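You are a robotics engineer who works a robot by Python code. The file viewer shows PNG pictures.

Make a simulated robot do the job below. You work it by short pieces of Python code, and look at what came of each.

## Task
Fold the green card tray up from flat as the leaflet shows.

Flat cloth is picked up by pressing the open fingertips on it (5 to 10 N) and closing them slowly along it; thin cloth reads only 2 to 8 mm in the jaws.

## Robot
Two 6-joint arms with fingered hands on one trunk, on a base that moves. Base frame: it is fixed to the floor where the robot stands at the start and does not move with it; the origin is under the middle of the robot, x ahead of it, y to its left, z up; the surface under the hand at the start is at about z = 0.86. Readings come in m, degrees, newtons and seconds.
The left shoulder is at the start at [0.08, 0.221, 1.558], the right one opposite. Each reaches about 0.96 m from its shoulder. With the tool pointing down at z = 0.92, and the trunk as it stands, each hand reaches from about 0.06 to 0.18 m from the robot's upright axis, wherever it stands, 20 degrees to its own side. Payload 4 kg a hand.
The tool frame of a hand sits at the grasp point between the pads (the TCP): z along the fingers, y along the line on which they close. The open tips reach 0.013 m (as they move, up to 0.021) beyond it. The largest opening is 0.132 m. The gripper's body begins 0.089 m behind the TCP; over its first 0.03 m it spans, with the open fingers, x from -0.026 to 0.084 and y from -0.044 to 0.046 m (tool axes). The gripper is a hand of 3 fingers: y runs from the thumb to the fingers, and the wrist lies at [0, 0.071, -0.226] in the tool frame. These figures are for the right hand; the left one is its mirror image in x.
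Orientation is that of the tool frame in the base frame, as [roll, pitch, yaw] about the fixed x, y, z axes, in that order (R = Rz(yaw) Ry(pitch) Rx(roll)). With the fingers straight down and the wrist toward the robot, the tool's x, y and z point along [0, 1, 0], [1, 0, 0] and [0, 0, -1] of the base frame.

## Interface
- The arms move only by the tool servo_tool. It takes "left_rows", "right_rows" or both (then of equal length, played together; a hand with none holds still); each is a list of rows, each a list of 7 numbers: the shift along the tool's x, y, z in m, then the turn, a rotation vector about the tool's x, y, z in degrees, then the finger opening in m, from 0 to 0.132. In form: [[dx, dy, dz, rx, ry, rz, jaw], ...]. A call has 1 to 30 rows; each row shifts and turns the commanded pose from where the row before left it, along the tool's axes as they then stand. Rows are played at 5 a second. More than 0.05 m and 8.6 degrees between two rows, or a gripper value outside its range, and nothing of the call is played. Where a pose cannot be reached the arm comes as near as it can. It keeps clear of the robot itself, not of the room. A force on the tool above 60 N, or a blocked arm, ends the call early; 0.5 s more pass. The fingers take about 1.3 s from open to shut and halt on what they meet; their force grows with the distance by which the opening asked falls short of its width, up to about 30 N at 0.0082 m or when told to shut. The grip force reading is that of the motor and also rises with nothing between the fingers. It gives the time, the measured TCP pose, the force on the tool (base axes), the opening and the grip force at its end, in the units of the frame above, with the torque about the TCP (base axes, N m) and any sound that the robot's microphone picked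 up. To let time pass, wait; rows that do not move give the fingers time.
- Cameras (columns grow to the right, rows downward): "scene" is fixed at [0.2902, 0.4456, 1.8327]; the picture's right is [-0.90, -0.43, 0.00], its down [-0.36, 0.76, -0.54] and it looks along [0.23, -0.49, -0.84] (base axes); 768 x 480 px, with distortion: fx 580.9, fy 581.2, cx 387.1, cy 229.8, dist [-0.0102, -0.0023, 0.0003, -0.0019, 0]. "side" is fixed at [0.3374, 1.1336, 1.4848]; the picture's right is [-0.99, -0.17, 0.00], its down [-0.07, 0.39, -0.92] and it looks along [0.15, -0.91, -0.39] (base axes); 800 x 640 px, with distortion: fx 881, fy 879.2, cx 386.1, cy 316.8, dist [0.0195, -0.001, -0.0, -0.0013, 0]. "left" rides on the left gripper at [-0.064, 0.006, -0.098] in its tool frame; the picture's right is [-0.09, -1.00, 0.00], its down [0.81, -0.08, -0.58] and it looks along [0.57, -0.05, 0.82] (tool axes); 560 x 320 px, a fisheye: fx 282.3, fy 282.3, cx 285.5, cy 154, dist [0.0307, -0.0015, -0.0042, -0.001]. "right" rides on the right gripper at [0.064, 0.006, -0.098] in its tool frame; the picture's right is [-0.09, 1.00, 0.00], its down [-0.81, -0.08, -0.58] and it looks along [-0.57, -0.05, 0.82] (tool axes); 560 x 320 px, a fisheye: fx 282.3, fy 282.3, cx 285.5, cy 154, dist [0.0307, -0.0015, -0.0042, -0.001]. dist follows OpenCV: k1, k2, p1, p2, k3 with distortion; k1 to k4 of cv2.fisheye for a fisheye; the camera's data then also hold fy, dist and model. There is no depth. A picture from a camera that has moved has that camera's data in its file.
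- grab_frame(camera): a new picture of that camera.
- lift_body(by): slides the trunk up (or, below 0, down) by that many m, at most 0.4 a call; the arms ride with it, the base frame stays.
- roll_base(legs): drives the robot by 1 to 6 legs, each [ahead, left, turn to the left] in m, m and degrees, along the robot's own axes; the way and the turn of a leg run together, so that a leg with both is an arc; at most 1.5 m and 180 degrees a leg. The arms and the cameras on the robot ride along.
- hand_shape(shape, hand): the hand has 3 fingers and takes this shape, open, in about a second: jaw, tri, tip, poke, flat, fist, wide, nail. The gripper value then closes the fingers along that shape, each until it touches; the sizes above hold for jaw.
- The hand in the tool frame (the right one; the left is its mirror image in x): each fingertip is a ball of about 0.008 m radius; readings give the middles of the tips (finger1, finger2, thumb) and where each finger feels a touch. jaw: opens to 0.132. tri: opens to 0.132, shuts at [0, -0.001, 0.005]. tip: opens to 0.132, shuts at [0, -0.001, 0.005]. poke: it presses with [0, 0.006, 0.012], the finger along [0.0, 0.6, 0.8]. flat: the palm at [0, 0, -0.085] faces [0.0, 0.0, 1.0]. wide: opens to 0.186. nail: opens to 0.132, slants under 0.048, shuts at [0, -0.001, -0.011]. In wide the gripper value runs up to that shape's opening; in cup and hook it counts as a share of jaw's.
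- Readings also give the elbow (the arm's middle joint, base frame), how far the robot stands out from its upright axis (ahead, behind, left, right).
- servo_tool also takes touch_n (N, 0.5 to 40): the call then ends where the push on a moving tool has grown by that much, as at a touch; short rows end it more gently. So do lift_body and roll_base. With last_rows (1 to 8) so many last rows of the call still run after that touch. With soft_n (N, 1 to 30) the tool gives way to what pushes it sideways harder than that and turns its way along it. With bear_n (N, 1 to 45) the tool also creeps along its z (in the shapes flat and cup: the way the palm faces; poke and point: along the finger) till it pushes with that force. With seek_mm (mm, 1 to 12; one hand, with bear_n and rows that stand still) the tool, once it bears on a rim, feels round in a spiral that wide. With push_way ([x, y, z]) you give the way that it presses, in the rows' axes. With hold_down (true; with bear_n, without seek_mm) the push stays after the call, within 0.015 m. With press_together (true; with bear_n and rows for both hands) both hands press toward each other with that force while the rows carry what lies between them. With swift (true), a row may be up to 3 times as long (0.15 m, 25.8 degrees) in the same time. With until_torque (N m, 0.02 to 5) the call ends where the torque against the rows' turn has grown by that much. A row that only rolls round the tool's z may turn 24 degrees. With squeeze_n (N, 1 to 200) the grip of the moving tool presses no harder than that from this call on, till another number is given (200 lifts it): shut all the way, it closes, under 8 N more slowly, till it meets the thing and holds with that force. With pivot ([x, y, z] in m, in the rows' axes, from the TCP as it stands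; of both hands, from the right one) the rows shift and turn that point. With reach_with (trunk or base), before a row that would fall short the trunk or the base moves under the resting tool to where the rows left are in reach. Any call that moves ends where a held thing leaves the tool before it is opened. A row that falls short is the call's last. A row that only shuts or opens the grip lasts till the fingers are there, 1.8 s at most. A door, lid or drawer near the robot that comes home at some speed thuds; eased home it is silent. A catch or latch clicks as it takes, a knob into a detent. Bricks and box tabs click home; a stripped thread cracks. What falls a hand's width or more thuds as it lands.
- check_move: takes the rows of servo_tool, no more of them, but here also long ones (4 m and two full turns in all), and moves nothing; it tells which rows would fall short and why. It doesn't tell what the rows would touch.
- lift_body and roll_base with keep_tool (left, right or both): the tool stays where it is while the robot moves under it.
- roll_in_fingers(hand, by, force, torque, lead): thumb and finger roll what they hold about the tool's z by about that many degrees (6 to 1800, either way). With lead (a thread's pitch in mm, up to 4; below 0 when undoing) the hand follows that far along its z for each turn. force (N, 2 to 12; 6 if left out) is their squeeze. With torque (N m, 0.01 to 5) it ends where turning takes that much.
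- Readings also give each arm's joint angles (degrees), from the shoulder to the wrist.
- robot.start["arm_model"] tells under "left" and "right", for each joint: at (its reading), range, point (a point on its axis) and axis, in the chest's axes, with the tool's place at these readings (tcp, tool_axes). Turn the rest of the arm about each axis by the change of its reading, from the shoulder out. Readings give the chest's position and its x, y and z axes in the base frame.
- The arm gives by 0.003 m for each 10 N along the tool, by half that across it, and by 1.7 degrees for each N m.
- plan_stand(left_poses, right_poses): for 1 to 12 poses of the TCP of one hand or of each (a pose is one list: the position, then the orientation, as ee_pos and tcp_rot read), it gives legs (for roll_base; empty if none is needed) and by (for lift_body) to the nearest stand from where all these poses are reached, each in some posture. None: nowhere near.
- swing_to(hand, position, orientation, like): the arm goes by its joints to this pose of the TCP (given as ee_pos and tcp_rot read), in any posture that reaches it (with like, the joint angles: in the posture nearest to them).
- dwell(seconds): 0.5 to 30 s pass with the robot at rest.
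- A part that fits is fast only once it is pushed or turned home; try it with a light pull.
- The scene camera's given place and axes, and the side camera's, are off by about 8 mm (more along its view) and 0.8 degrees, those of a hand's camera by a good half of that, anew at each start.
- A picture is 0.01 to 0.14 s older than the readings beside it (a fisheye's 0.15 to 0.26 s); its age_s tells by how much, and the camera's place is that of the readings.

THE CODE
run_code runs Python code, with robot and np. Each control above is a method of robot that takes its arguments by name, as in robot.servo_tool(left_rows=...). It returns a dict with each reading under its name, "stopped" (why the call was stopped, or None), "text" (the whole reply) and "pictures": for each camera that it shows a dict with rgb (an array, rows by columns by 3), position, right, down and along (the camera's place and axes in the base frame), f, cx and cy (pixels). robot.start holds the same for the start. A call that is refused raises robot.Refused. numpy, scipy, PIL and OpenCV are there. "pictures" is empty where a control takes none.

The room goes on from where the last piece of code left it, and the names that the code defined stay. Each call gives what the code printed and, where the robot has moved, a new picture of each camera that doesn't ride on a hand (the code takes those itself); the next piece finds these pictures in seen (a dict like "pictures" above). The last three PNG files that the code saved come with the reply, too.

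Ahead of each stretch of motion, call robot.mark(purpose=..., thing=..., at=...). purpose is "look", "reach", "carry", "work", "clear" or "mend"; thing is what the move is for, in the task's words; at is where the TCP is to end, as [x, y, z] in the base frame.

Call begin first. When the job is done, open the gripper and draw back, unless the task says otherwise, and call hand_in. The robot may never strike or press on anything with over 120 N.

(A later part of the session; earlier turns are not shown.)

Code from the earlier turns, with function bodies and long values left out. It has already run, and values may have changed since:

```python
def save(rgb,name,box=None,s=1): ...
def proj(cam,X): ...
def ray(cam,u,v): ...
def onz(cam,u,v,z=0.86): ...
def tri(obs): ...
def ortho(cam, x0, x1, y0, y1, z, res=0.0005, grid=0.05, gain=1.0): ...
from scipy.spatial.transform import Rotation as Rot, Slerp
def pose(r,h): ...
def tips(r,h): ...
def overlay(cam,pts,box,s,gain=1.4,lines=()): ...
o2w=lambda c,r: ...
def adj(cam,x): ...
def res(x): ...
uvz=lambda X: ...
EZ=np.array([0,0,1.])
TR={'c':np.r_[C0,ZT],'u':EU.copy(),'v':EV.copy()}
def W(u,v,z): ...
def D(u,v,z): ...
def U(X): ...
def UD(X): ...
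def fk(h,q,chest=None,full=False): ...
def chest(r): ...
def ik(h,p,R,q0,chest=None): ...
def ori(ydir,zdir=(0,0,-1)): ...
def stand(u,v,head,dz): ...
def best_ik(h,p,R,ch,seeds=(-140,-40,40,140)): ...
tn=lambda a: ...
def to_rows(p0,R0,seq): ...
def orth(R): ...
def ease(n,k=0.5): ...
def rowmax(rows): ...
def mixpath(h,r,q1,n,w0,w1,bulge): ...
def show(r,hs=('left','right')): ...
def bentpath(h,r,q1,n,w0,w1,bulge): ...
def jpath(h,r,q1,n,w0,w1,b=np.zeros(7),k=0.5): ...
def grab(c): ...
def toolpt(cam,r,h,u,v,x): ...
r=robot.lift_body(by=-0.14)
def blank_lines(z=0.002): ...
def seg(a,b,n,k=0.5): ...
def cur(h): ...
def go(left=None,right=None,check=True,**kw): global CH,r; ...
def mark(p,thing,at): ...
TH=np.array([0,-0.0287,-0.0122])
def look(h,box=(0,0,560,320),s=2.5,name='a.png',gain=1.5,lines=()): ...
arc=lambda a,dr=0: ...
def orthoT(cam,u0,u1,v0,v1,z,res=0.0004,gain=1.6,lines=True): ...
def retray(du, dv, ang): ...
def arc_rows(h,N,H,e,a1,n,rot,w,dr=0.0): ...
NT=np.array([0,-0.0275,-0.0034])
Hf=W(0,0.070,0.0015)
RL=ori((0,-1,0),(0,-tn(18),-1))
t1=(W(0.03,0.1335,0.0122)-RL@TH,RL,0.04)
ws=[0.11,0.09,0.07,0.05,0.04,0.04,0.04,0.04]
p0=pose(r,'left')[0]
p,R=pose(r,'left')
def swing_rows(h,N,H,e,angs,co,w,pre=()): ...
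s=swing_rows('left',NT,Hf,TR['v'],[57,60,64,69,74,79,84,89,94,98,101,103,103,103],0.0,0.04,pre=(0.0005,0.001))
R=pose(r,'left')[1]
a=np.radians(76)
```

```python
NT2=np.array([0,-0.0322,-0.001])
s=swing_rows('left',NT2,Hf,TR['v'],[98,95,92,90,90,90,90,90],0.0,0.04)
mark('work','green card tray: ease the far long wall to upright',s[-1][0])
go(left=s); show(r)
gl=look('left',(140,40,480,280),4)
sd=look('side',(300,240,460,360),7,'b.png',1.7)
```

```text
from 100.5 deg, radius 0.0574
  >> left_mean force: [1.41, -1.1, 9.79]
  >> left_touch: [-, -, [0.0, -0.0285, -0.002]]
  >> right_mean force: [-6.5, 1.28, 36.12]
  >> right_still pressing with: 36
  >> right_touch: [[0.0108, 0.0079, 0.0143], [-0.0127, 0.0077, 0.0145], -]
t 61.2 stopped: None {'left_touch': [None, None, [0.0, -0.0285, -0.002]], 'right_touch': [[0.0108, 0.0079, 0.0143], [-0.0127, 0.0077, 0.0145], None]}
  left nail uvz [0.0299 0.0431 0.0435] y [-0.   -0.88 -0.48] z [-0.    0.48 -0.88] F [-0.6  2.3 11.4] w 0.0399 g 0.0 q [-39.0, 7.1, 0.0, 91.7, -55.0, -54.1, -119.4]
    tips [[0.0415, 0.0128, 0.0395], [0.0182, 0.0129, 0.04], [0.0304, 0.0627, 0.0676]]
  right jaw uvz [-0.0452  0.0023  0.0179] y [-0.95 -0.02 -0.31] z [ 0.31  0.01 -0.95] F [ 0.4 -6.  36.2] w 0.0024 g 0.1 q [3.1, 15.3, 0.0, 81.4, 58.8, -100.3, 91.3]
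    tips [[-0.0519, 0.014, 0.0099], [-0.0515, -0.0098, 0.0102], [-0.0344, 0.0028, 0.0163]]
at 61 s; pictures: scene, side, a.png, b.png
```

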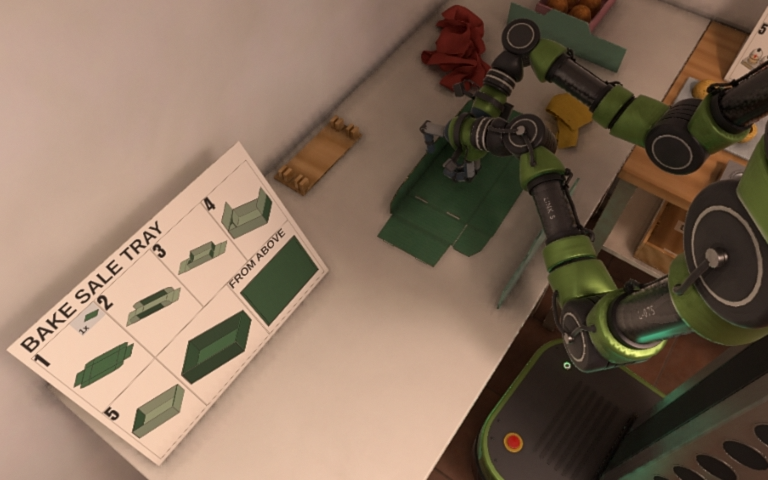

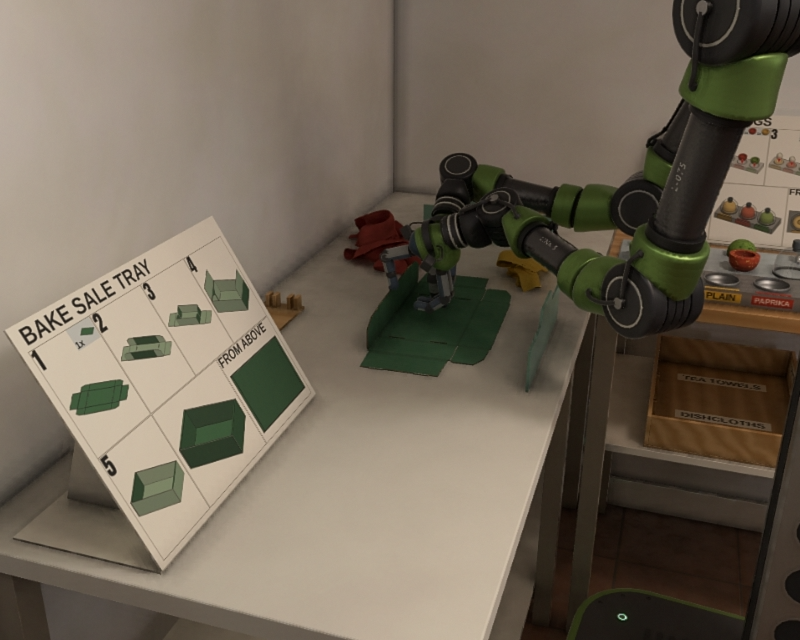

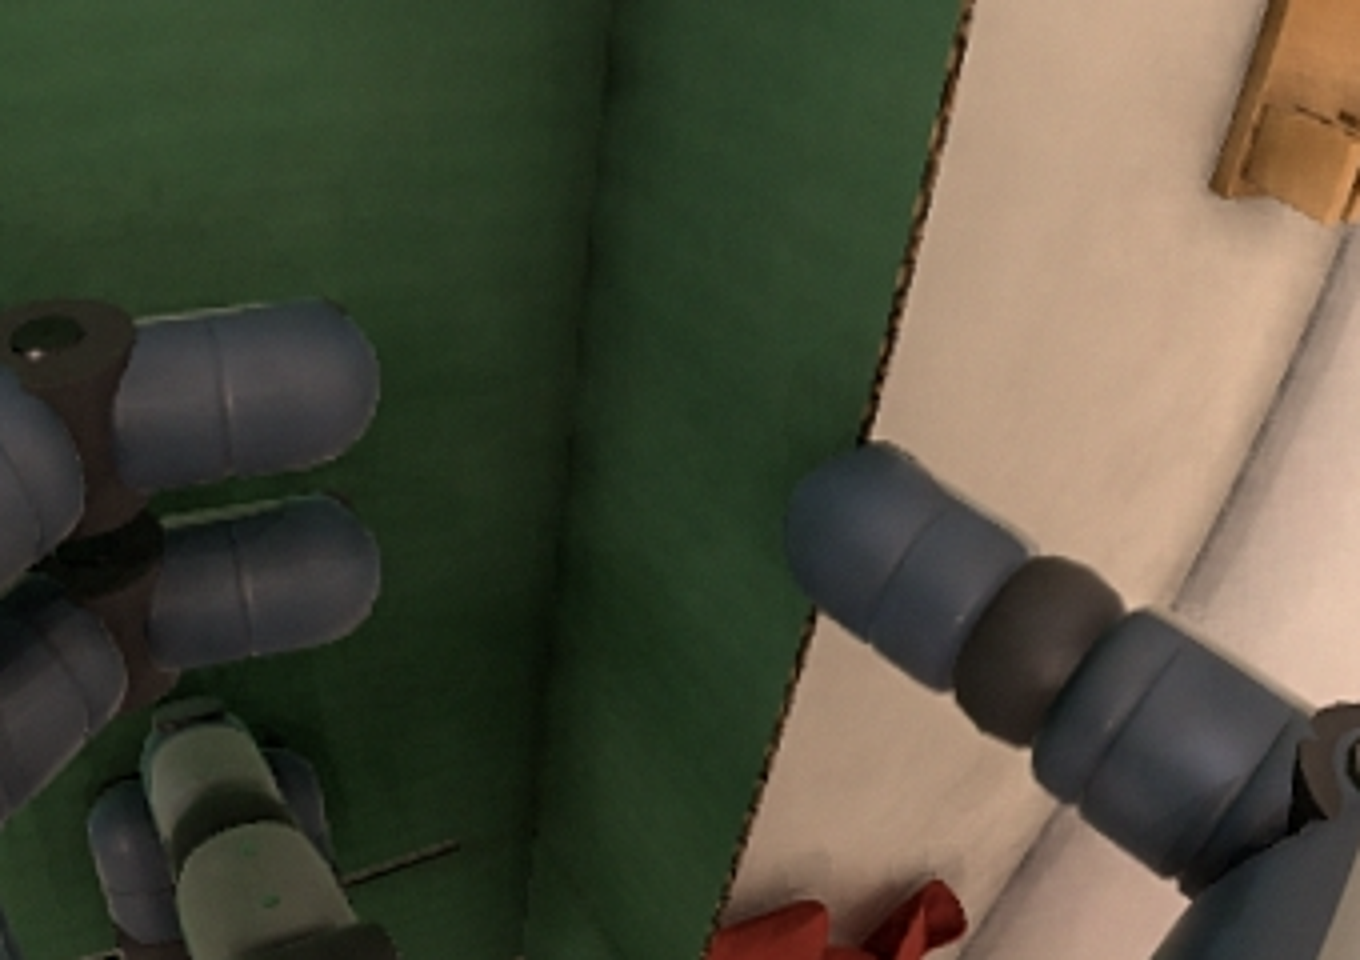

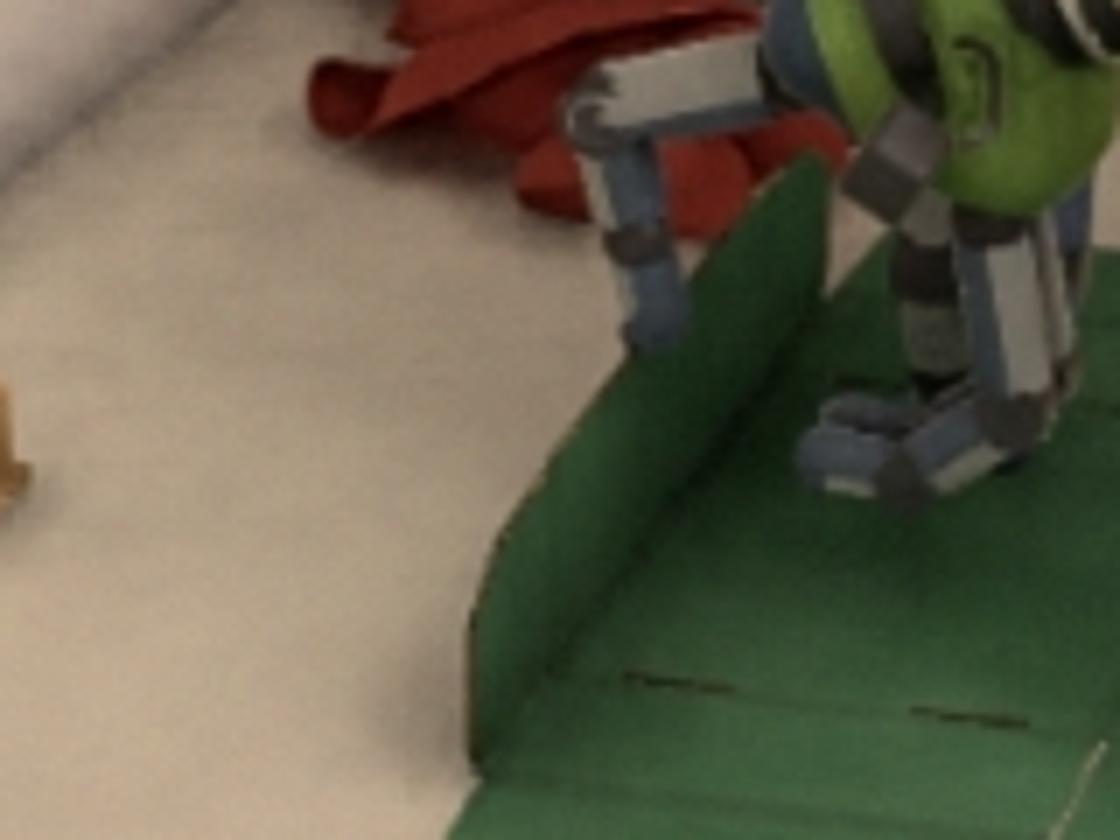

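```python
A_,B_,HW=0.105,0.070,0.055
def tray_model(far=0,near=0,ears=(0,0,0,0),L=(0,0,0),Rr=(0,0,0)):
    """ears: far-left, near-left, far-right, near-right; L,Rr: outer, strip, inner fold angles. Returns dict of polylines (tray frame)."""
    M={}; z0=0.002; rad=np.radians
    M['floor']=np.array([(A_,B_,z0),(A_,-B_,z0),(-A_,-B_,z0),(-A_,B_,z0),(A_,B_,z0)])
    for sv,a,nm in((1,far,'far'),(-1,near,'near')):
        up=np.array([0,sv*np.cos(rad(a)),np.sin(rad(a))]); inn=np.array([0,-sv*np.sin(rad(a)),np.cos(rad(a))])
        o=lambda su:np.array([su*A_,sv*B_,z0])
        M[nm]=np.array([o(1),o(1)+HW*up,o(-1)+HW*up,o(-1)])
        for su in(1,-1):
            b=rad(ears[(0 if su>0 else 2)+(0 if sv>0 else 1)]); d=np.array([su,0,0])*np.cos(b)+inn*np.sin(b)
            M[nm+('L' if su>0 else 'R')]=np.array([o(su)+x*d+y*up for x,y in((0,0.001),(0.063,0.001),(0.063,0.038),(0.038,0.0515),(0,0.054))])
    for su,ang,nm in((1,L,'L'),(-1,Rr,'R')):
        p=np.array([su*A_,0,z0]); t=0
        for a,l,hw,k in zip(ang,(0.0565,0.0065,0.0555),(0.069,0.063,0.063),('o','s','i')):
            t+=rad(a); q=p+l*np.array([su*np.cos(t),0,np.sin(t)]); e=np.array([0,hw,0])
            M[nm+k]=np.array([p+e,q+e,q-e,p-e]); p=q
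    return M
def mlines(M,keys=None):
    return [(W(*a),W(*b)) for k,P_ in M.items() if keys is None or k in keys for a,b in zip(P_[:-1],P_[1:])]
sc=grab('scene')
ims=[]
for a in(88,94):
    Ls=mlines(tray_model(far=a))
    ims.append(np.hstack([overlay(sd,[],(350,250,460,385),5,1.8,Ls),overlay(sc,[],(370,130,480,265),5,1.8,Ls)]))
save(ims[0],'a.png'); save(ims[1],'b.png')
save(overlay(gl,[],(140,0,480,320),3.5,1.8,mlines(tray_model(far=92))),'c.png')
```

```text
at 61 s; pictures: a.png, b.png, c.png
```

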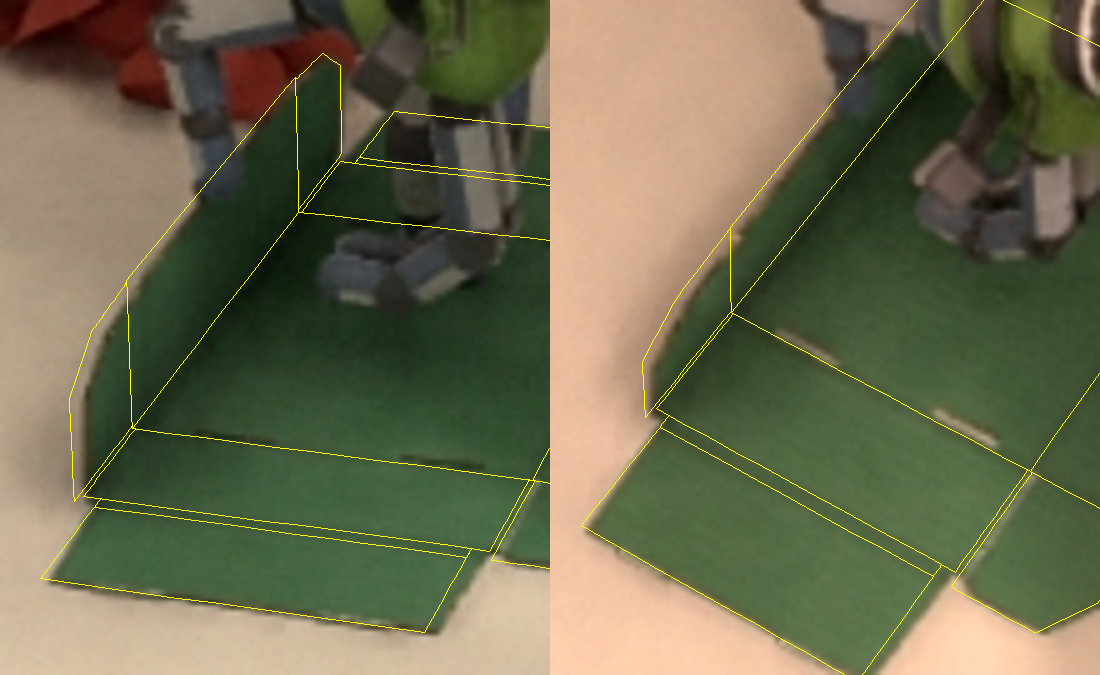

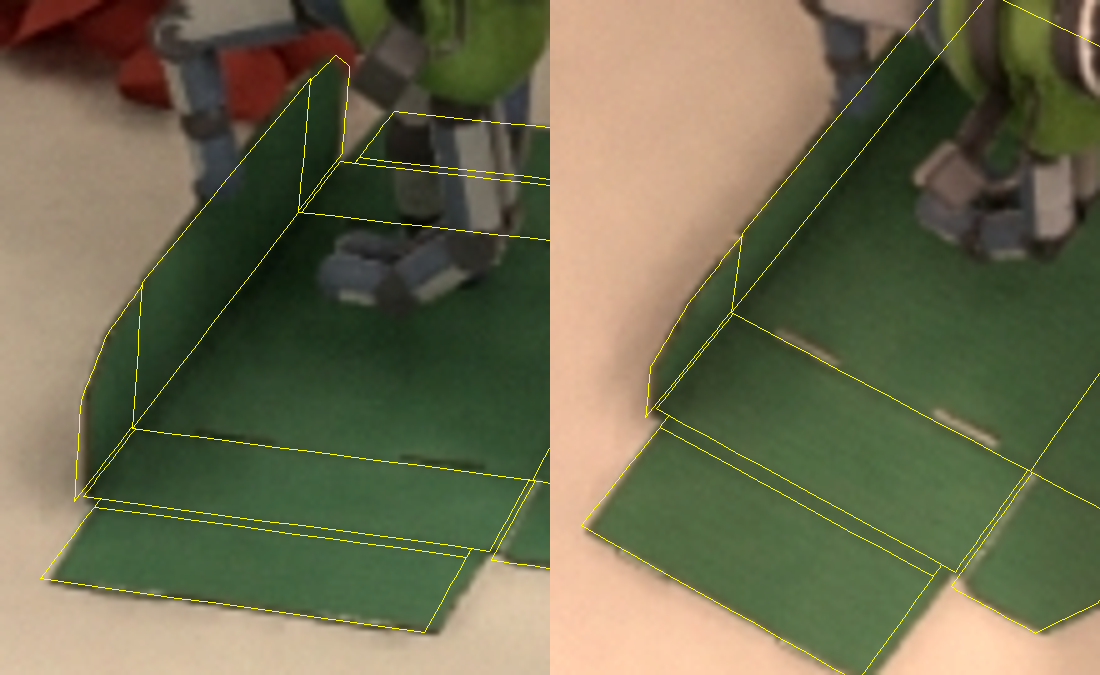

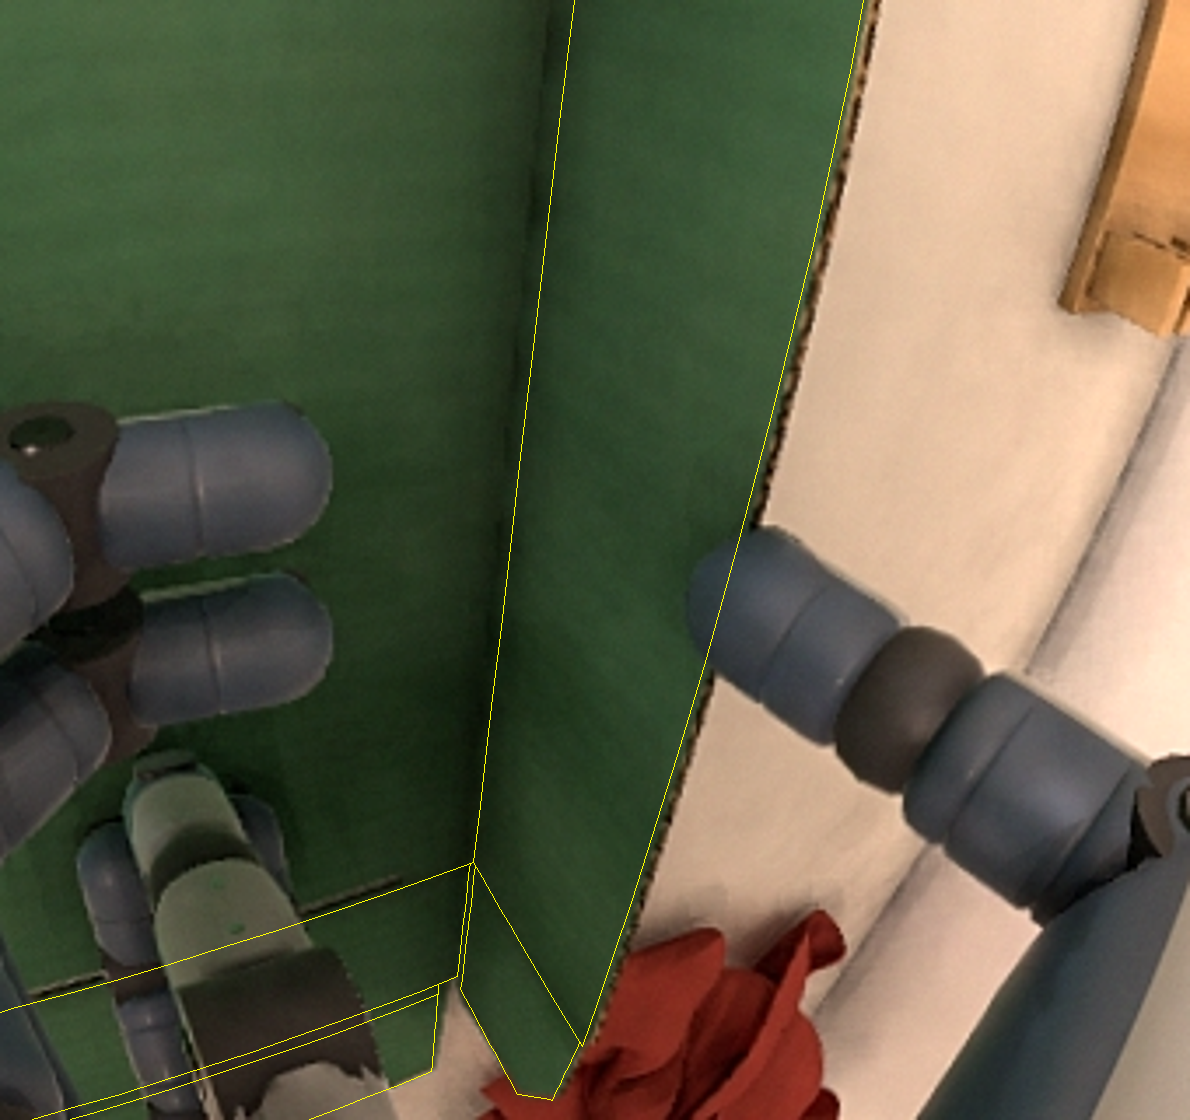

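```python
retray(0,-0.0008,-0.5)
p,R=pose(r,'left')
mark('clear','green card tray: far long wall',p+D(0,0.022,0.008))
go(left=[(p+D(0,dv,dz),R,0.04) for dv,dz in((0.003,0.0003),(0.007,0.001),(0.011,0.002),(0.016,0.0045),(0.022,0.008))]); show(r)
sd=grab('side'); sc=grab('scene'); gl=grab('left')
def both(M,name,bs=(340,240,530,385),bc=(360,85,560,275),s=4):
    Ls=mlines(M); a=overlay(sd,[],bs,s,1.8,Ls); b=overlay(sc,[],bc,s,1.8,Ls)
    H=max(a.shape[0],b.shape[0]); pad=lambda x:np.pad(x,((0,H-x.shape[0]),(0,0),(0,0)))
    save(np.hstack([pad(a),pad(b)]),name)
both(tray_model(far=75),'a.png')
save(overlay(gl,[],(140,0,560,320),3,1.8,mlines(tray_model(far=75))),'c.png')
```

```text
>> right_still pressing with: 36
  >> right_touch: [[0.0105, 0.0081, 0.0144], [-0.0128, 0.0079, 0.0141], -]
t 63.1 stopped: None {'right_touch': [[0.0105, 0.0081, 0.0144], [-0.0128, 0.0079, 0.0141], None]}
  left nail uvz [0.0316 0.0652 0.0459] y [ 0.01 -0.89 -0.46] z [-0.01  0.46 -0.89] F [-0.4  0.6  0.6] w 0.0383 g 0.0 q [-36.9, 9.6, 0.0, 89.3, -53.0, -52.9, -121.5]
    tips [[0.0436, 0.035, 0.0423], [0.0203, 0.0349, 0.0428], [0.0317, 0.085, 0.0688]]
  right jaw uvz [-0.0453  0.0028  0.0177] y [-0.95 -0.03 -0.31] z [ 0.31  0.01 -0.95] F [-0.3 -7.4 36. ] w 0.0027 g 0.0 q [3.1, 15.2, 0.0, 81.6, 58.8, -100.2, 91.4]
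    tips [[-0.0521, 0.0144, 0.0097], [-0.0515, -0.0094, 0.01], [-0.0345, 0.0034, 0.0161]]
at 63 s; pictures: scene, side, a.png, c.png
```

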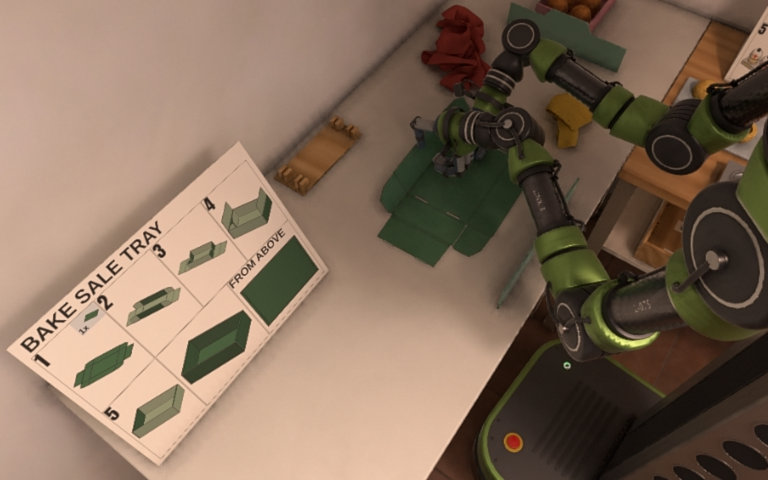

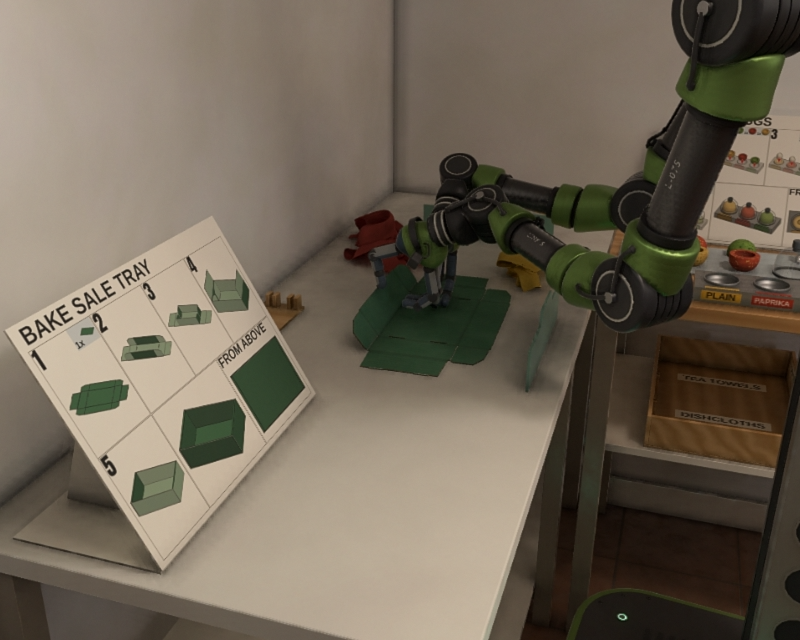

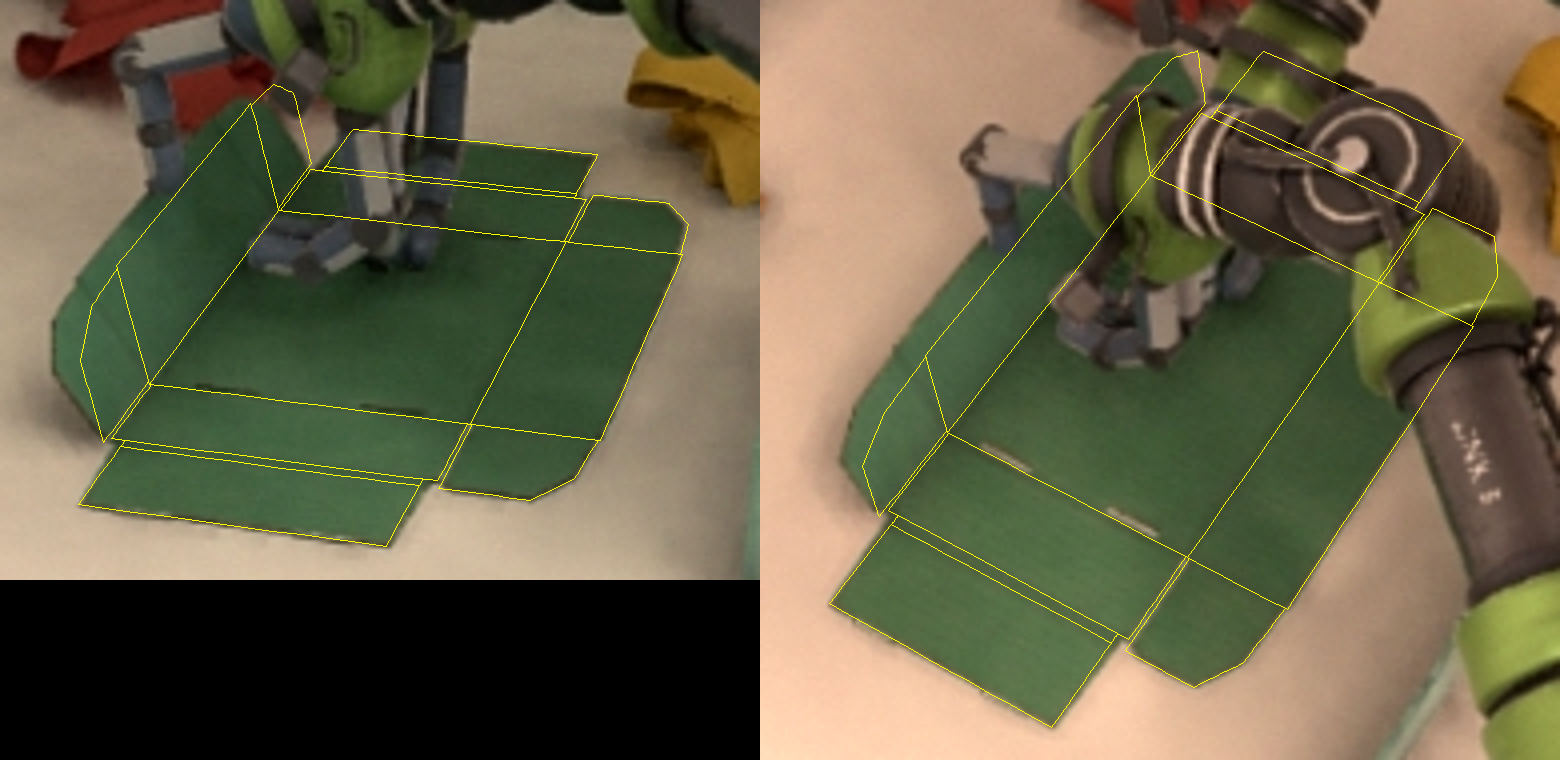

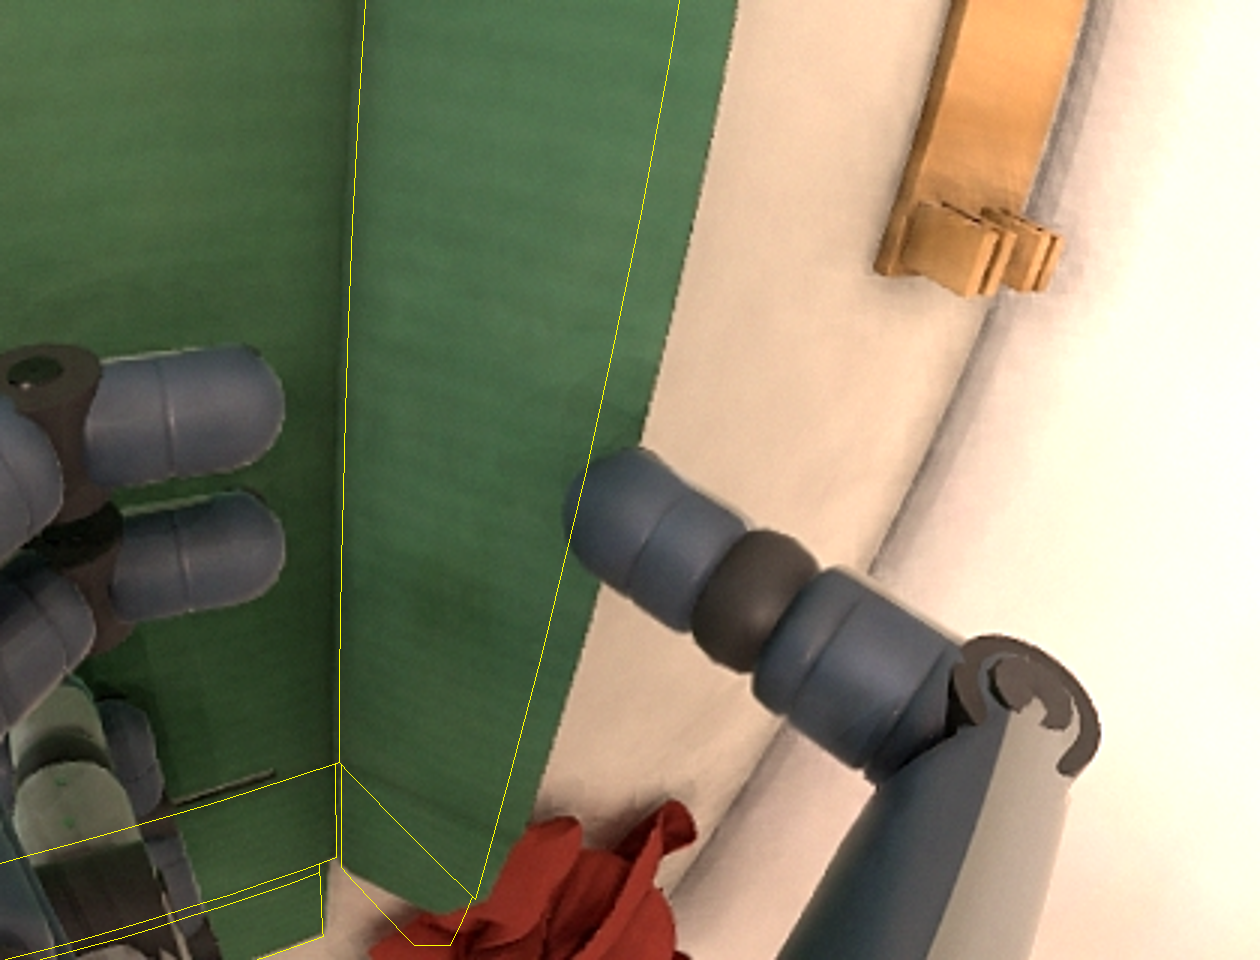

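```python
def polar(u,sv,a,rad): return W(u,sv*(B_+rad*np.cos(np.radians(a))),0.002+rad*np.sin(np.radians(a)))
R0=pose(r,'left')[1]; R1=ori((0,-1,0),(0,0,-1)); sl=Slerp([0,1],Rot.from_matrix([R0,R1]))
pts=[(polar(0.033,1,70,0.070),0.22),(polar(0.035,1,60,0.071),0.47),(polar(0.036,1,49,0.070),0.72),(polar(0.037,1,41,0.064),0.92),(polar(0.038,1,39,0.055),1),(polar(0.038,1,44,0.049),1)]
pts+=[(polar(0.038,1,a,0.048),1) for a in(53,64,76,88,99,109,117,123,126,126,126,126)]
s=[(c-sl(t).as_matrix()@TH,sl(t).as_matrix(),0.04) for c,t in pts]
mark('work','green card tray: crease the far long wall',s[-1][0])
go(left=s); show(r)
sd=grab('side'); sc=grab('scene'); gl=grab('left')
both(tray_model(far=138),'a.png')
save(overlay(gl,[],(140,0,560,320),3,1.8,mlines(tray_model(far=138))),'c.png')
```

```text
>> left_mean force: [2.17, -0.26, 0.66]
  >> left_touch: [-, -, [0.0018, -0.0249, -0.0047]]
  >> right_mean force: [-8.28, 1.91, 37.7]
  >> right_still pressing with: 36
  >> right_touch: [[0.011, 0.0071, 0.0143], [-0.0131, 0.0086, 0.0136], -]
t 66.8 stopped: None {'left_touch': [None, None, [0.0018, -0.0249, -0.0047]], 'right_touch': [[0.011, 0.0071, 0.0143], [-0.0131, 0.0086, 0.0136], None]}
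  left nail uvz [0.0374 0.0143 0.0265] y [ 0. -1. -0.] z [ 0.01  0.   -1.  ] F [0.1 1.9 1.2] w 0.0392 g 0.1 q [-32.8, 14.9, 0.0, 89.1, -25.7, -72.8, -139.8]
    tips [[0.0491, -0.0142, 0.0374], [0.0258, -0.014, 0.0376], [0.0375, 0.0422, 0.0378]]
  right jaw uvz [-0.045   0.0029  0.018 ] y [-0.95 -0.03 -0.31] z [ 0.31  0.01 -0.95] F [ 1.4 -7.7 37.5] w 0.0022 g 0.0 q [3.1, 15.2, 0.0, 81.6, 58.8, -100.3, 91.4]
    tips [[-0.0529, 0.0144, 0.0103], [-0.0525, -0.0099, 0.0098], [-0.0342, 0.0035, 0.0164]]
at 67 s; pictures: scene, side, a.png, c.png
```

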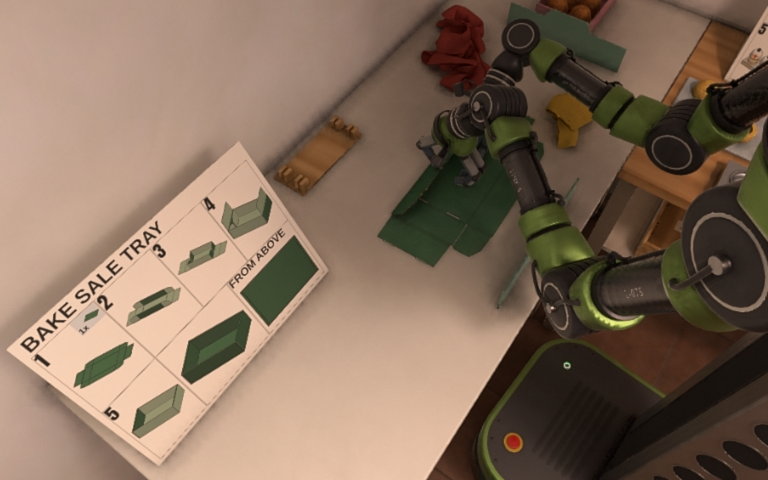

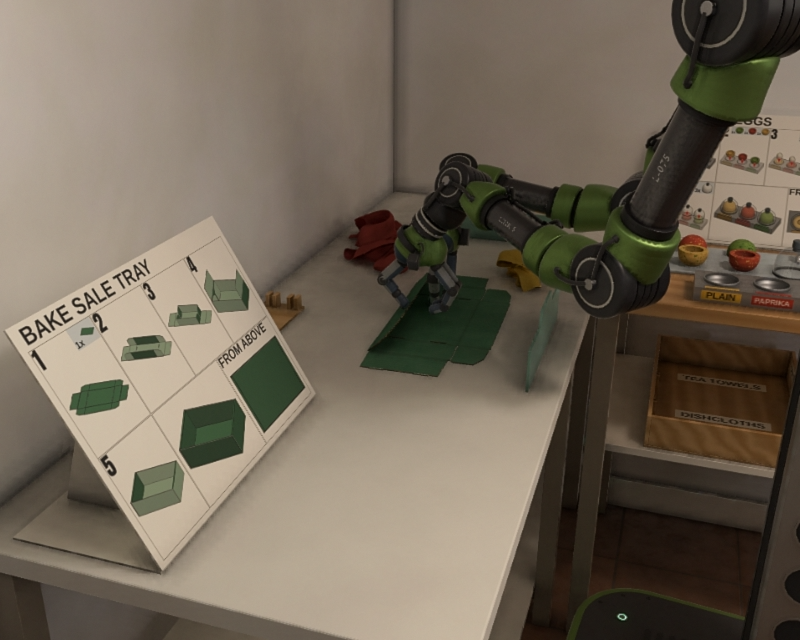

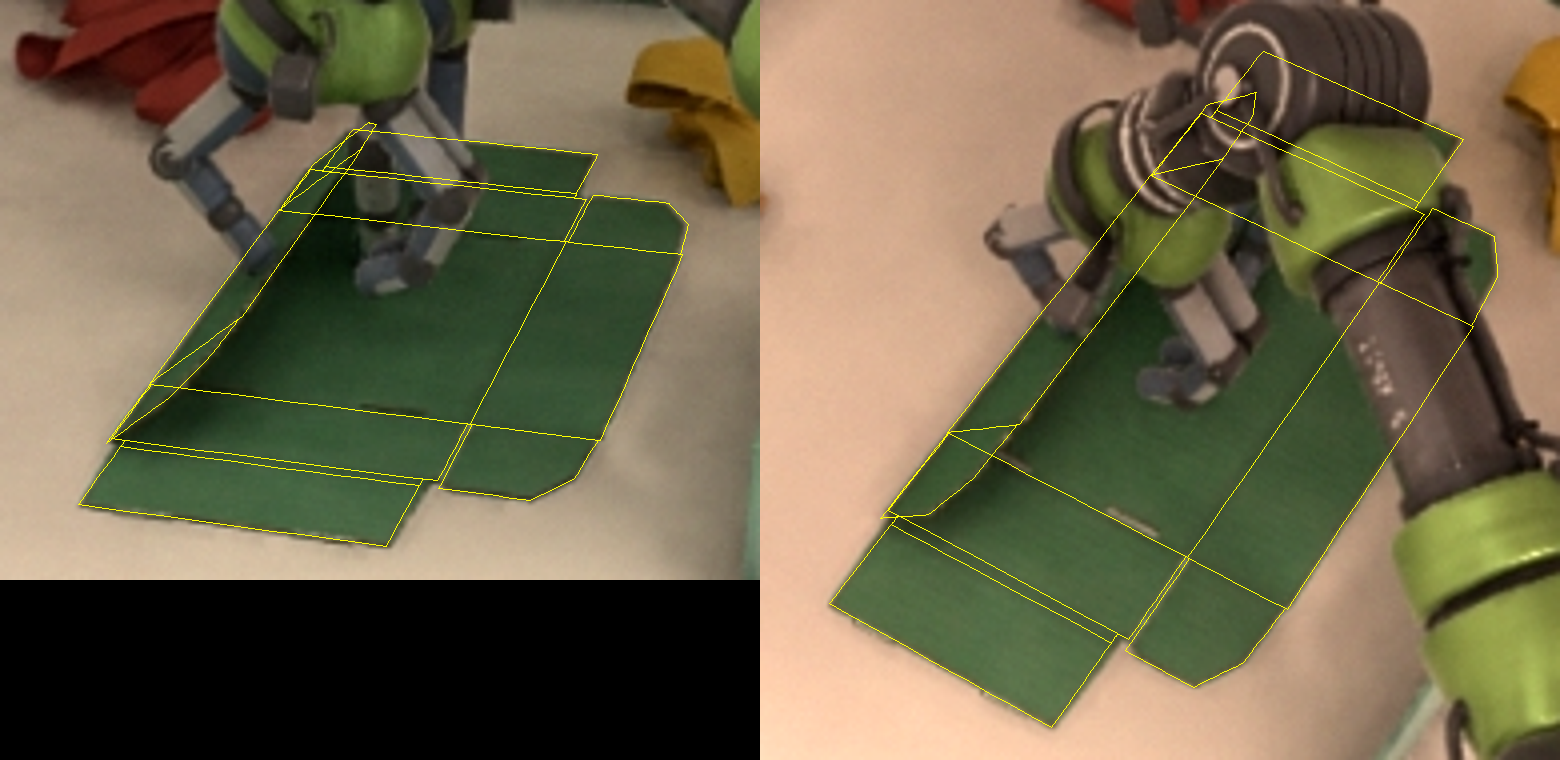

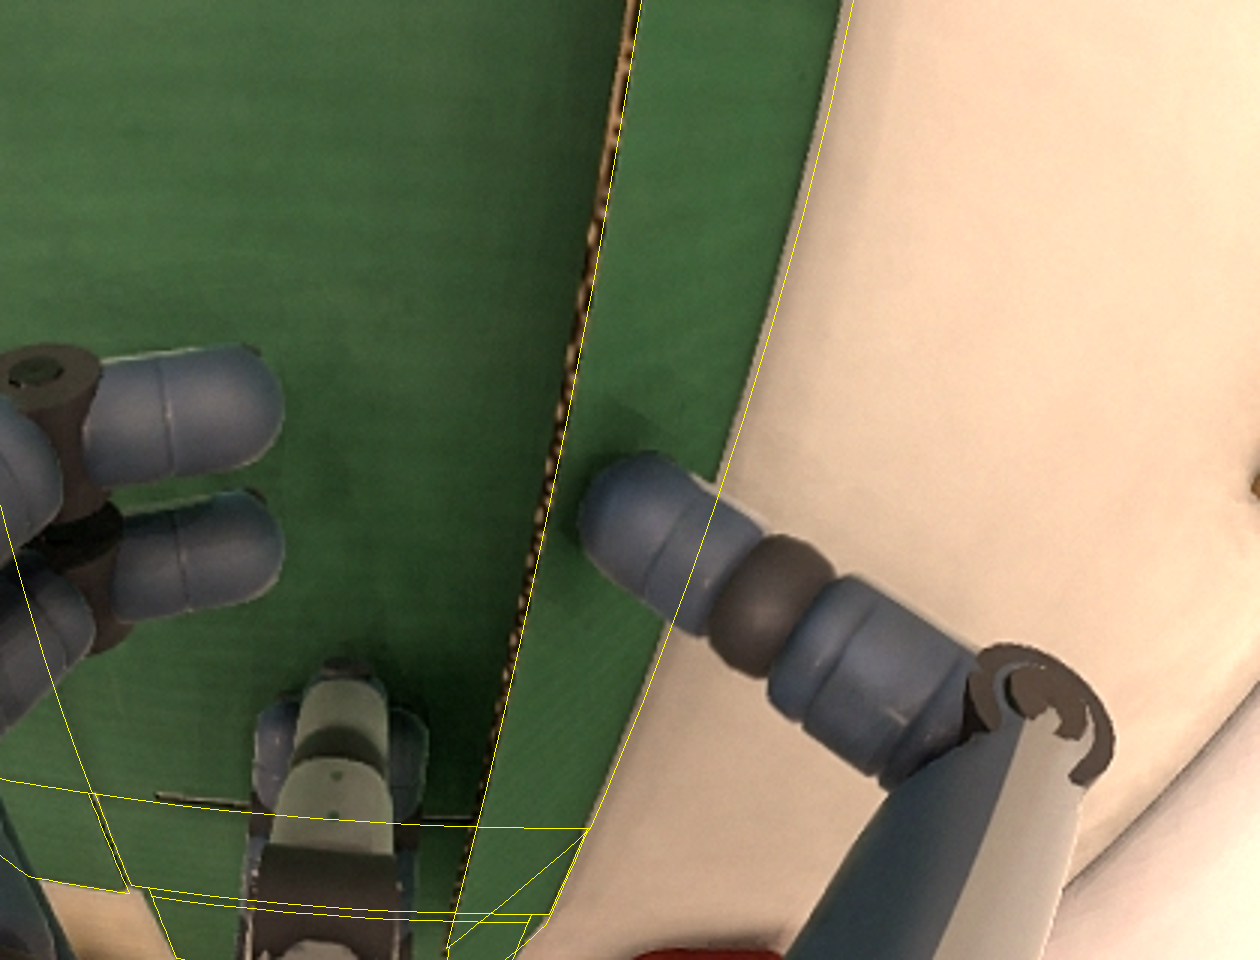

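```python
from scipy.interpolate import CubicSpline, PchipInterpolator
R1=ori((0,-1,0),(0,0,-1)); FT=np.array([0,0.031,-0.011])
s=[(polar(0.038,1,a,rad)-R1@TH,R1,0.04) for a,rad in((121,0.048),(112,0.048),(101,0.048),(90,0.048),(80,0.048),(73,0.051),(72,0.062),(78,0.075))]
RN=ori((0,-1,0),(0,tn(6),-1))
pe=W(0.032,-0.137,0.0125)-RN@FT
k=np.array([s[-1][0],W(0.038,0.02,0.066),W(0.037,-0.03,0.05),W(0.034,-0.08,0.022),pe]); cs=PchipInterpolator([0,2,4,6.3,9],k)
sl=Slerp([0,9],Rot.from_matrix([R1,RN]))
s+=[(cs(t),sl(t).as_matrix(),0.046) for t in range(1,10)]
mark('reach','green card tray: near long wall',pe)
go(left=s); show(r)
sd=grab('side'); sc=grab('scene'); gl=grab('left')
both(tray_model(far=90),'a.png')
save(overlay(gl,[],(0,0,560,320),2.5,1.6,mlines(tray_model(far=90))),'c.png')
```

```text
>> right_still pressing with: 36
  >> right_touch: [[0.0099, 0.0078, 0.0139], [-0.0136, 0.0079, 0.0141], -]
t 70.8 stopped: None {'right_touch': [[0.0099, 0.0078, 0.0139], [-0.0136, 0.0079, 0.0141], None]}
  left nail uvz [ 0.0304 -0.1085  0.0058] y [-0.   -0.99 -0.1 ] z [ 0.    0.1  -0.99] F [-0.3 -0.6 -0.1] w 0.0456 g 0.1 q [-47.3, 0.1, 0.0, 102.9, -37.0, -75.4, -125.0]
    tips [[0.0424, -0.1411, 0.0135], [0.0185, -0.1401, 0.0139], [0.0304, -0.0776, 0.021]]
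  right jaw uvz [-0.0449  0.003   0.018 ] y [-0.95 -0.03 -0.31] z [ 0.31  0.01 -0.95] F [ 1.3 -7.9 36.8] w 0.0025 g 0.0 q [3.1, 15.2, 0.0, 81.5, 58.8, -100.3, 91.4]
    tips [[-0.0529, 0.0145, 0.0103], [-0.0525, -0.0098, 0.0098], [-0.0342, 0.0036, 0.0164]]
at 71 s; pictures: scene, side, a.png, c.png
```

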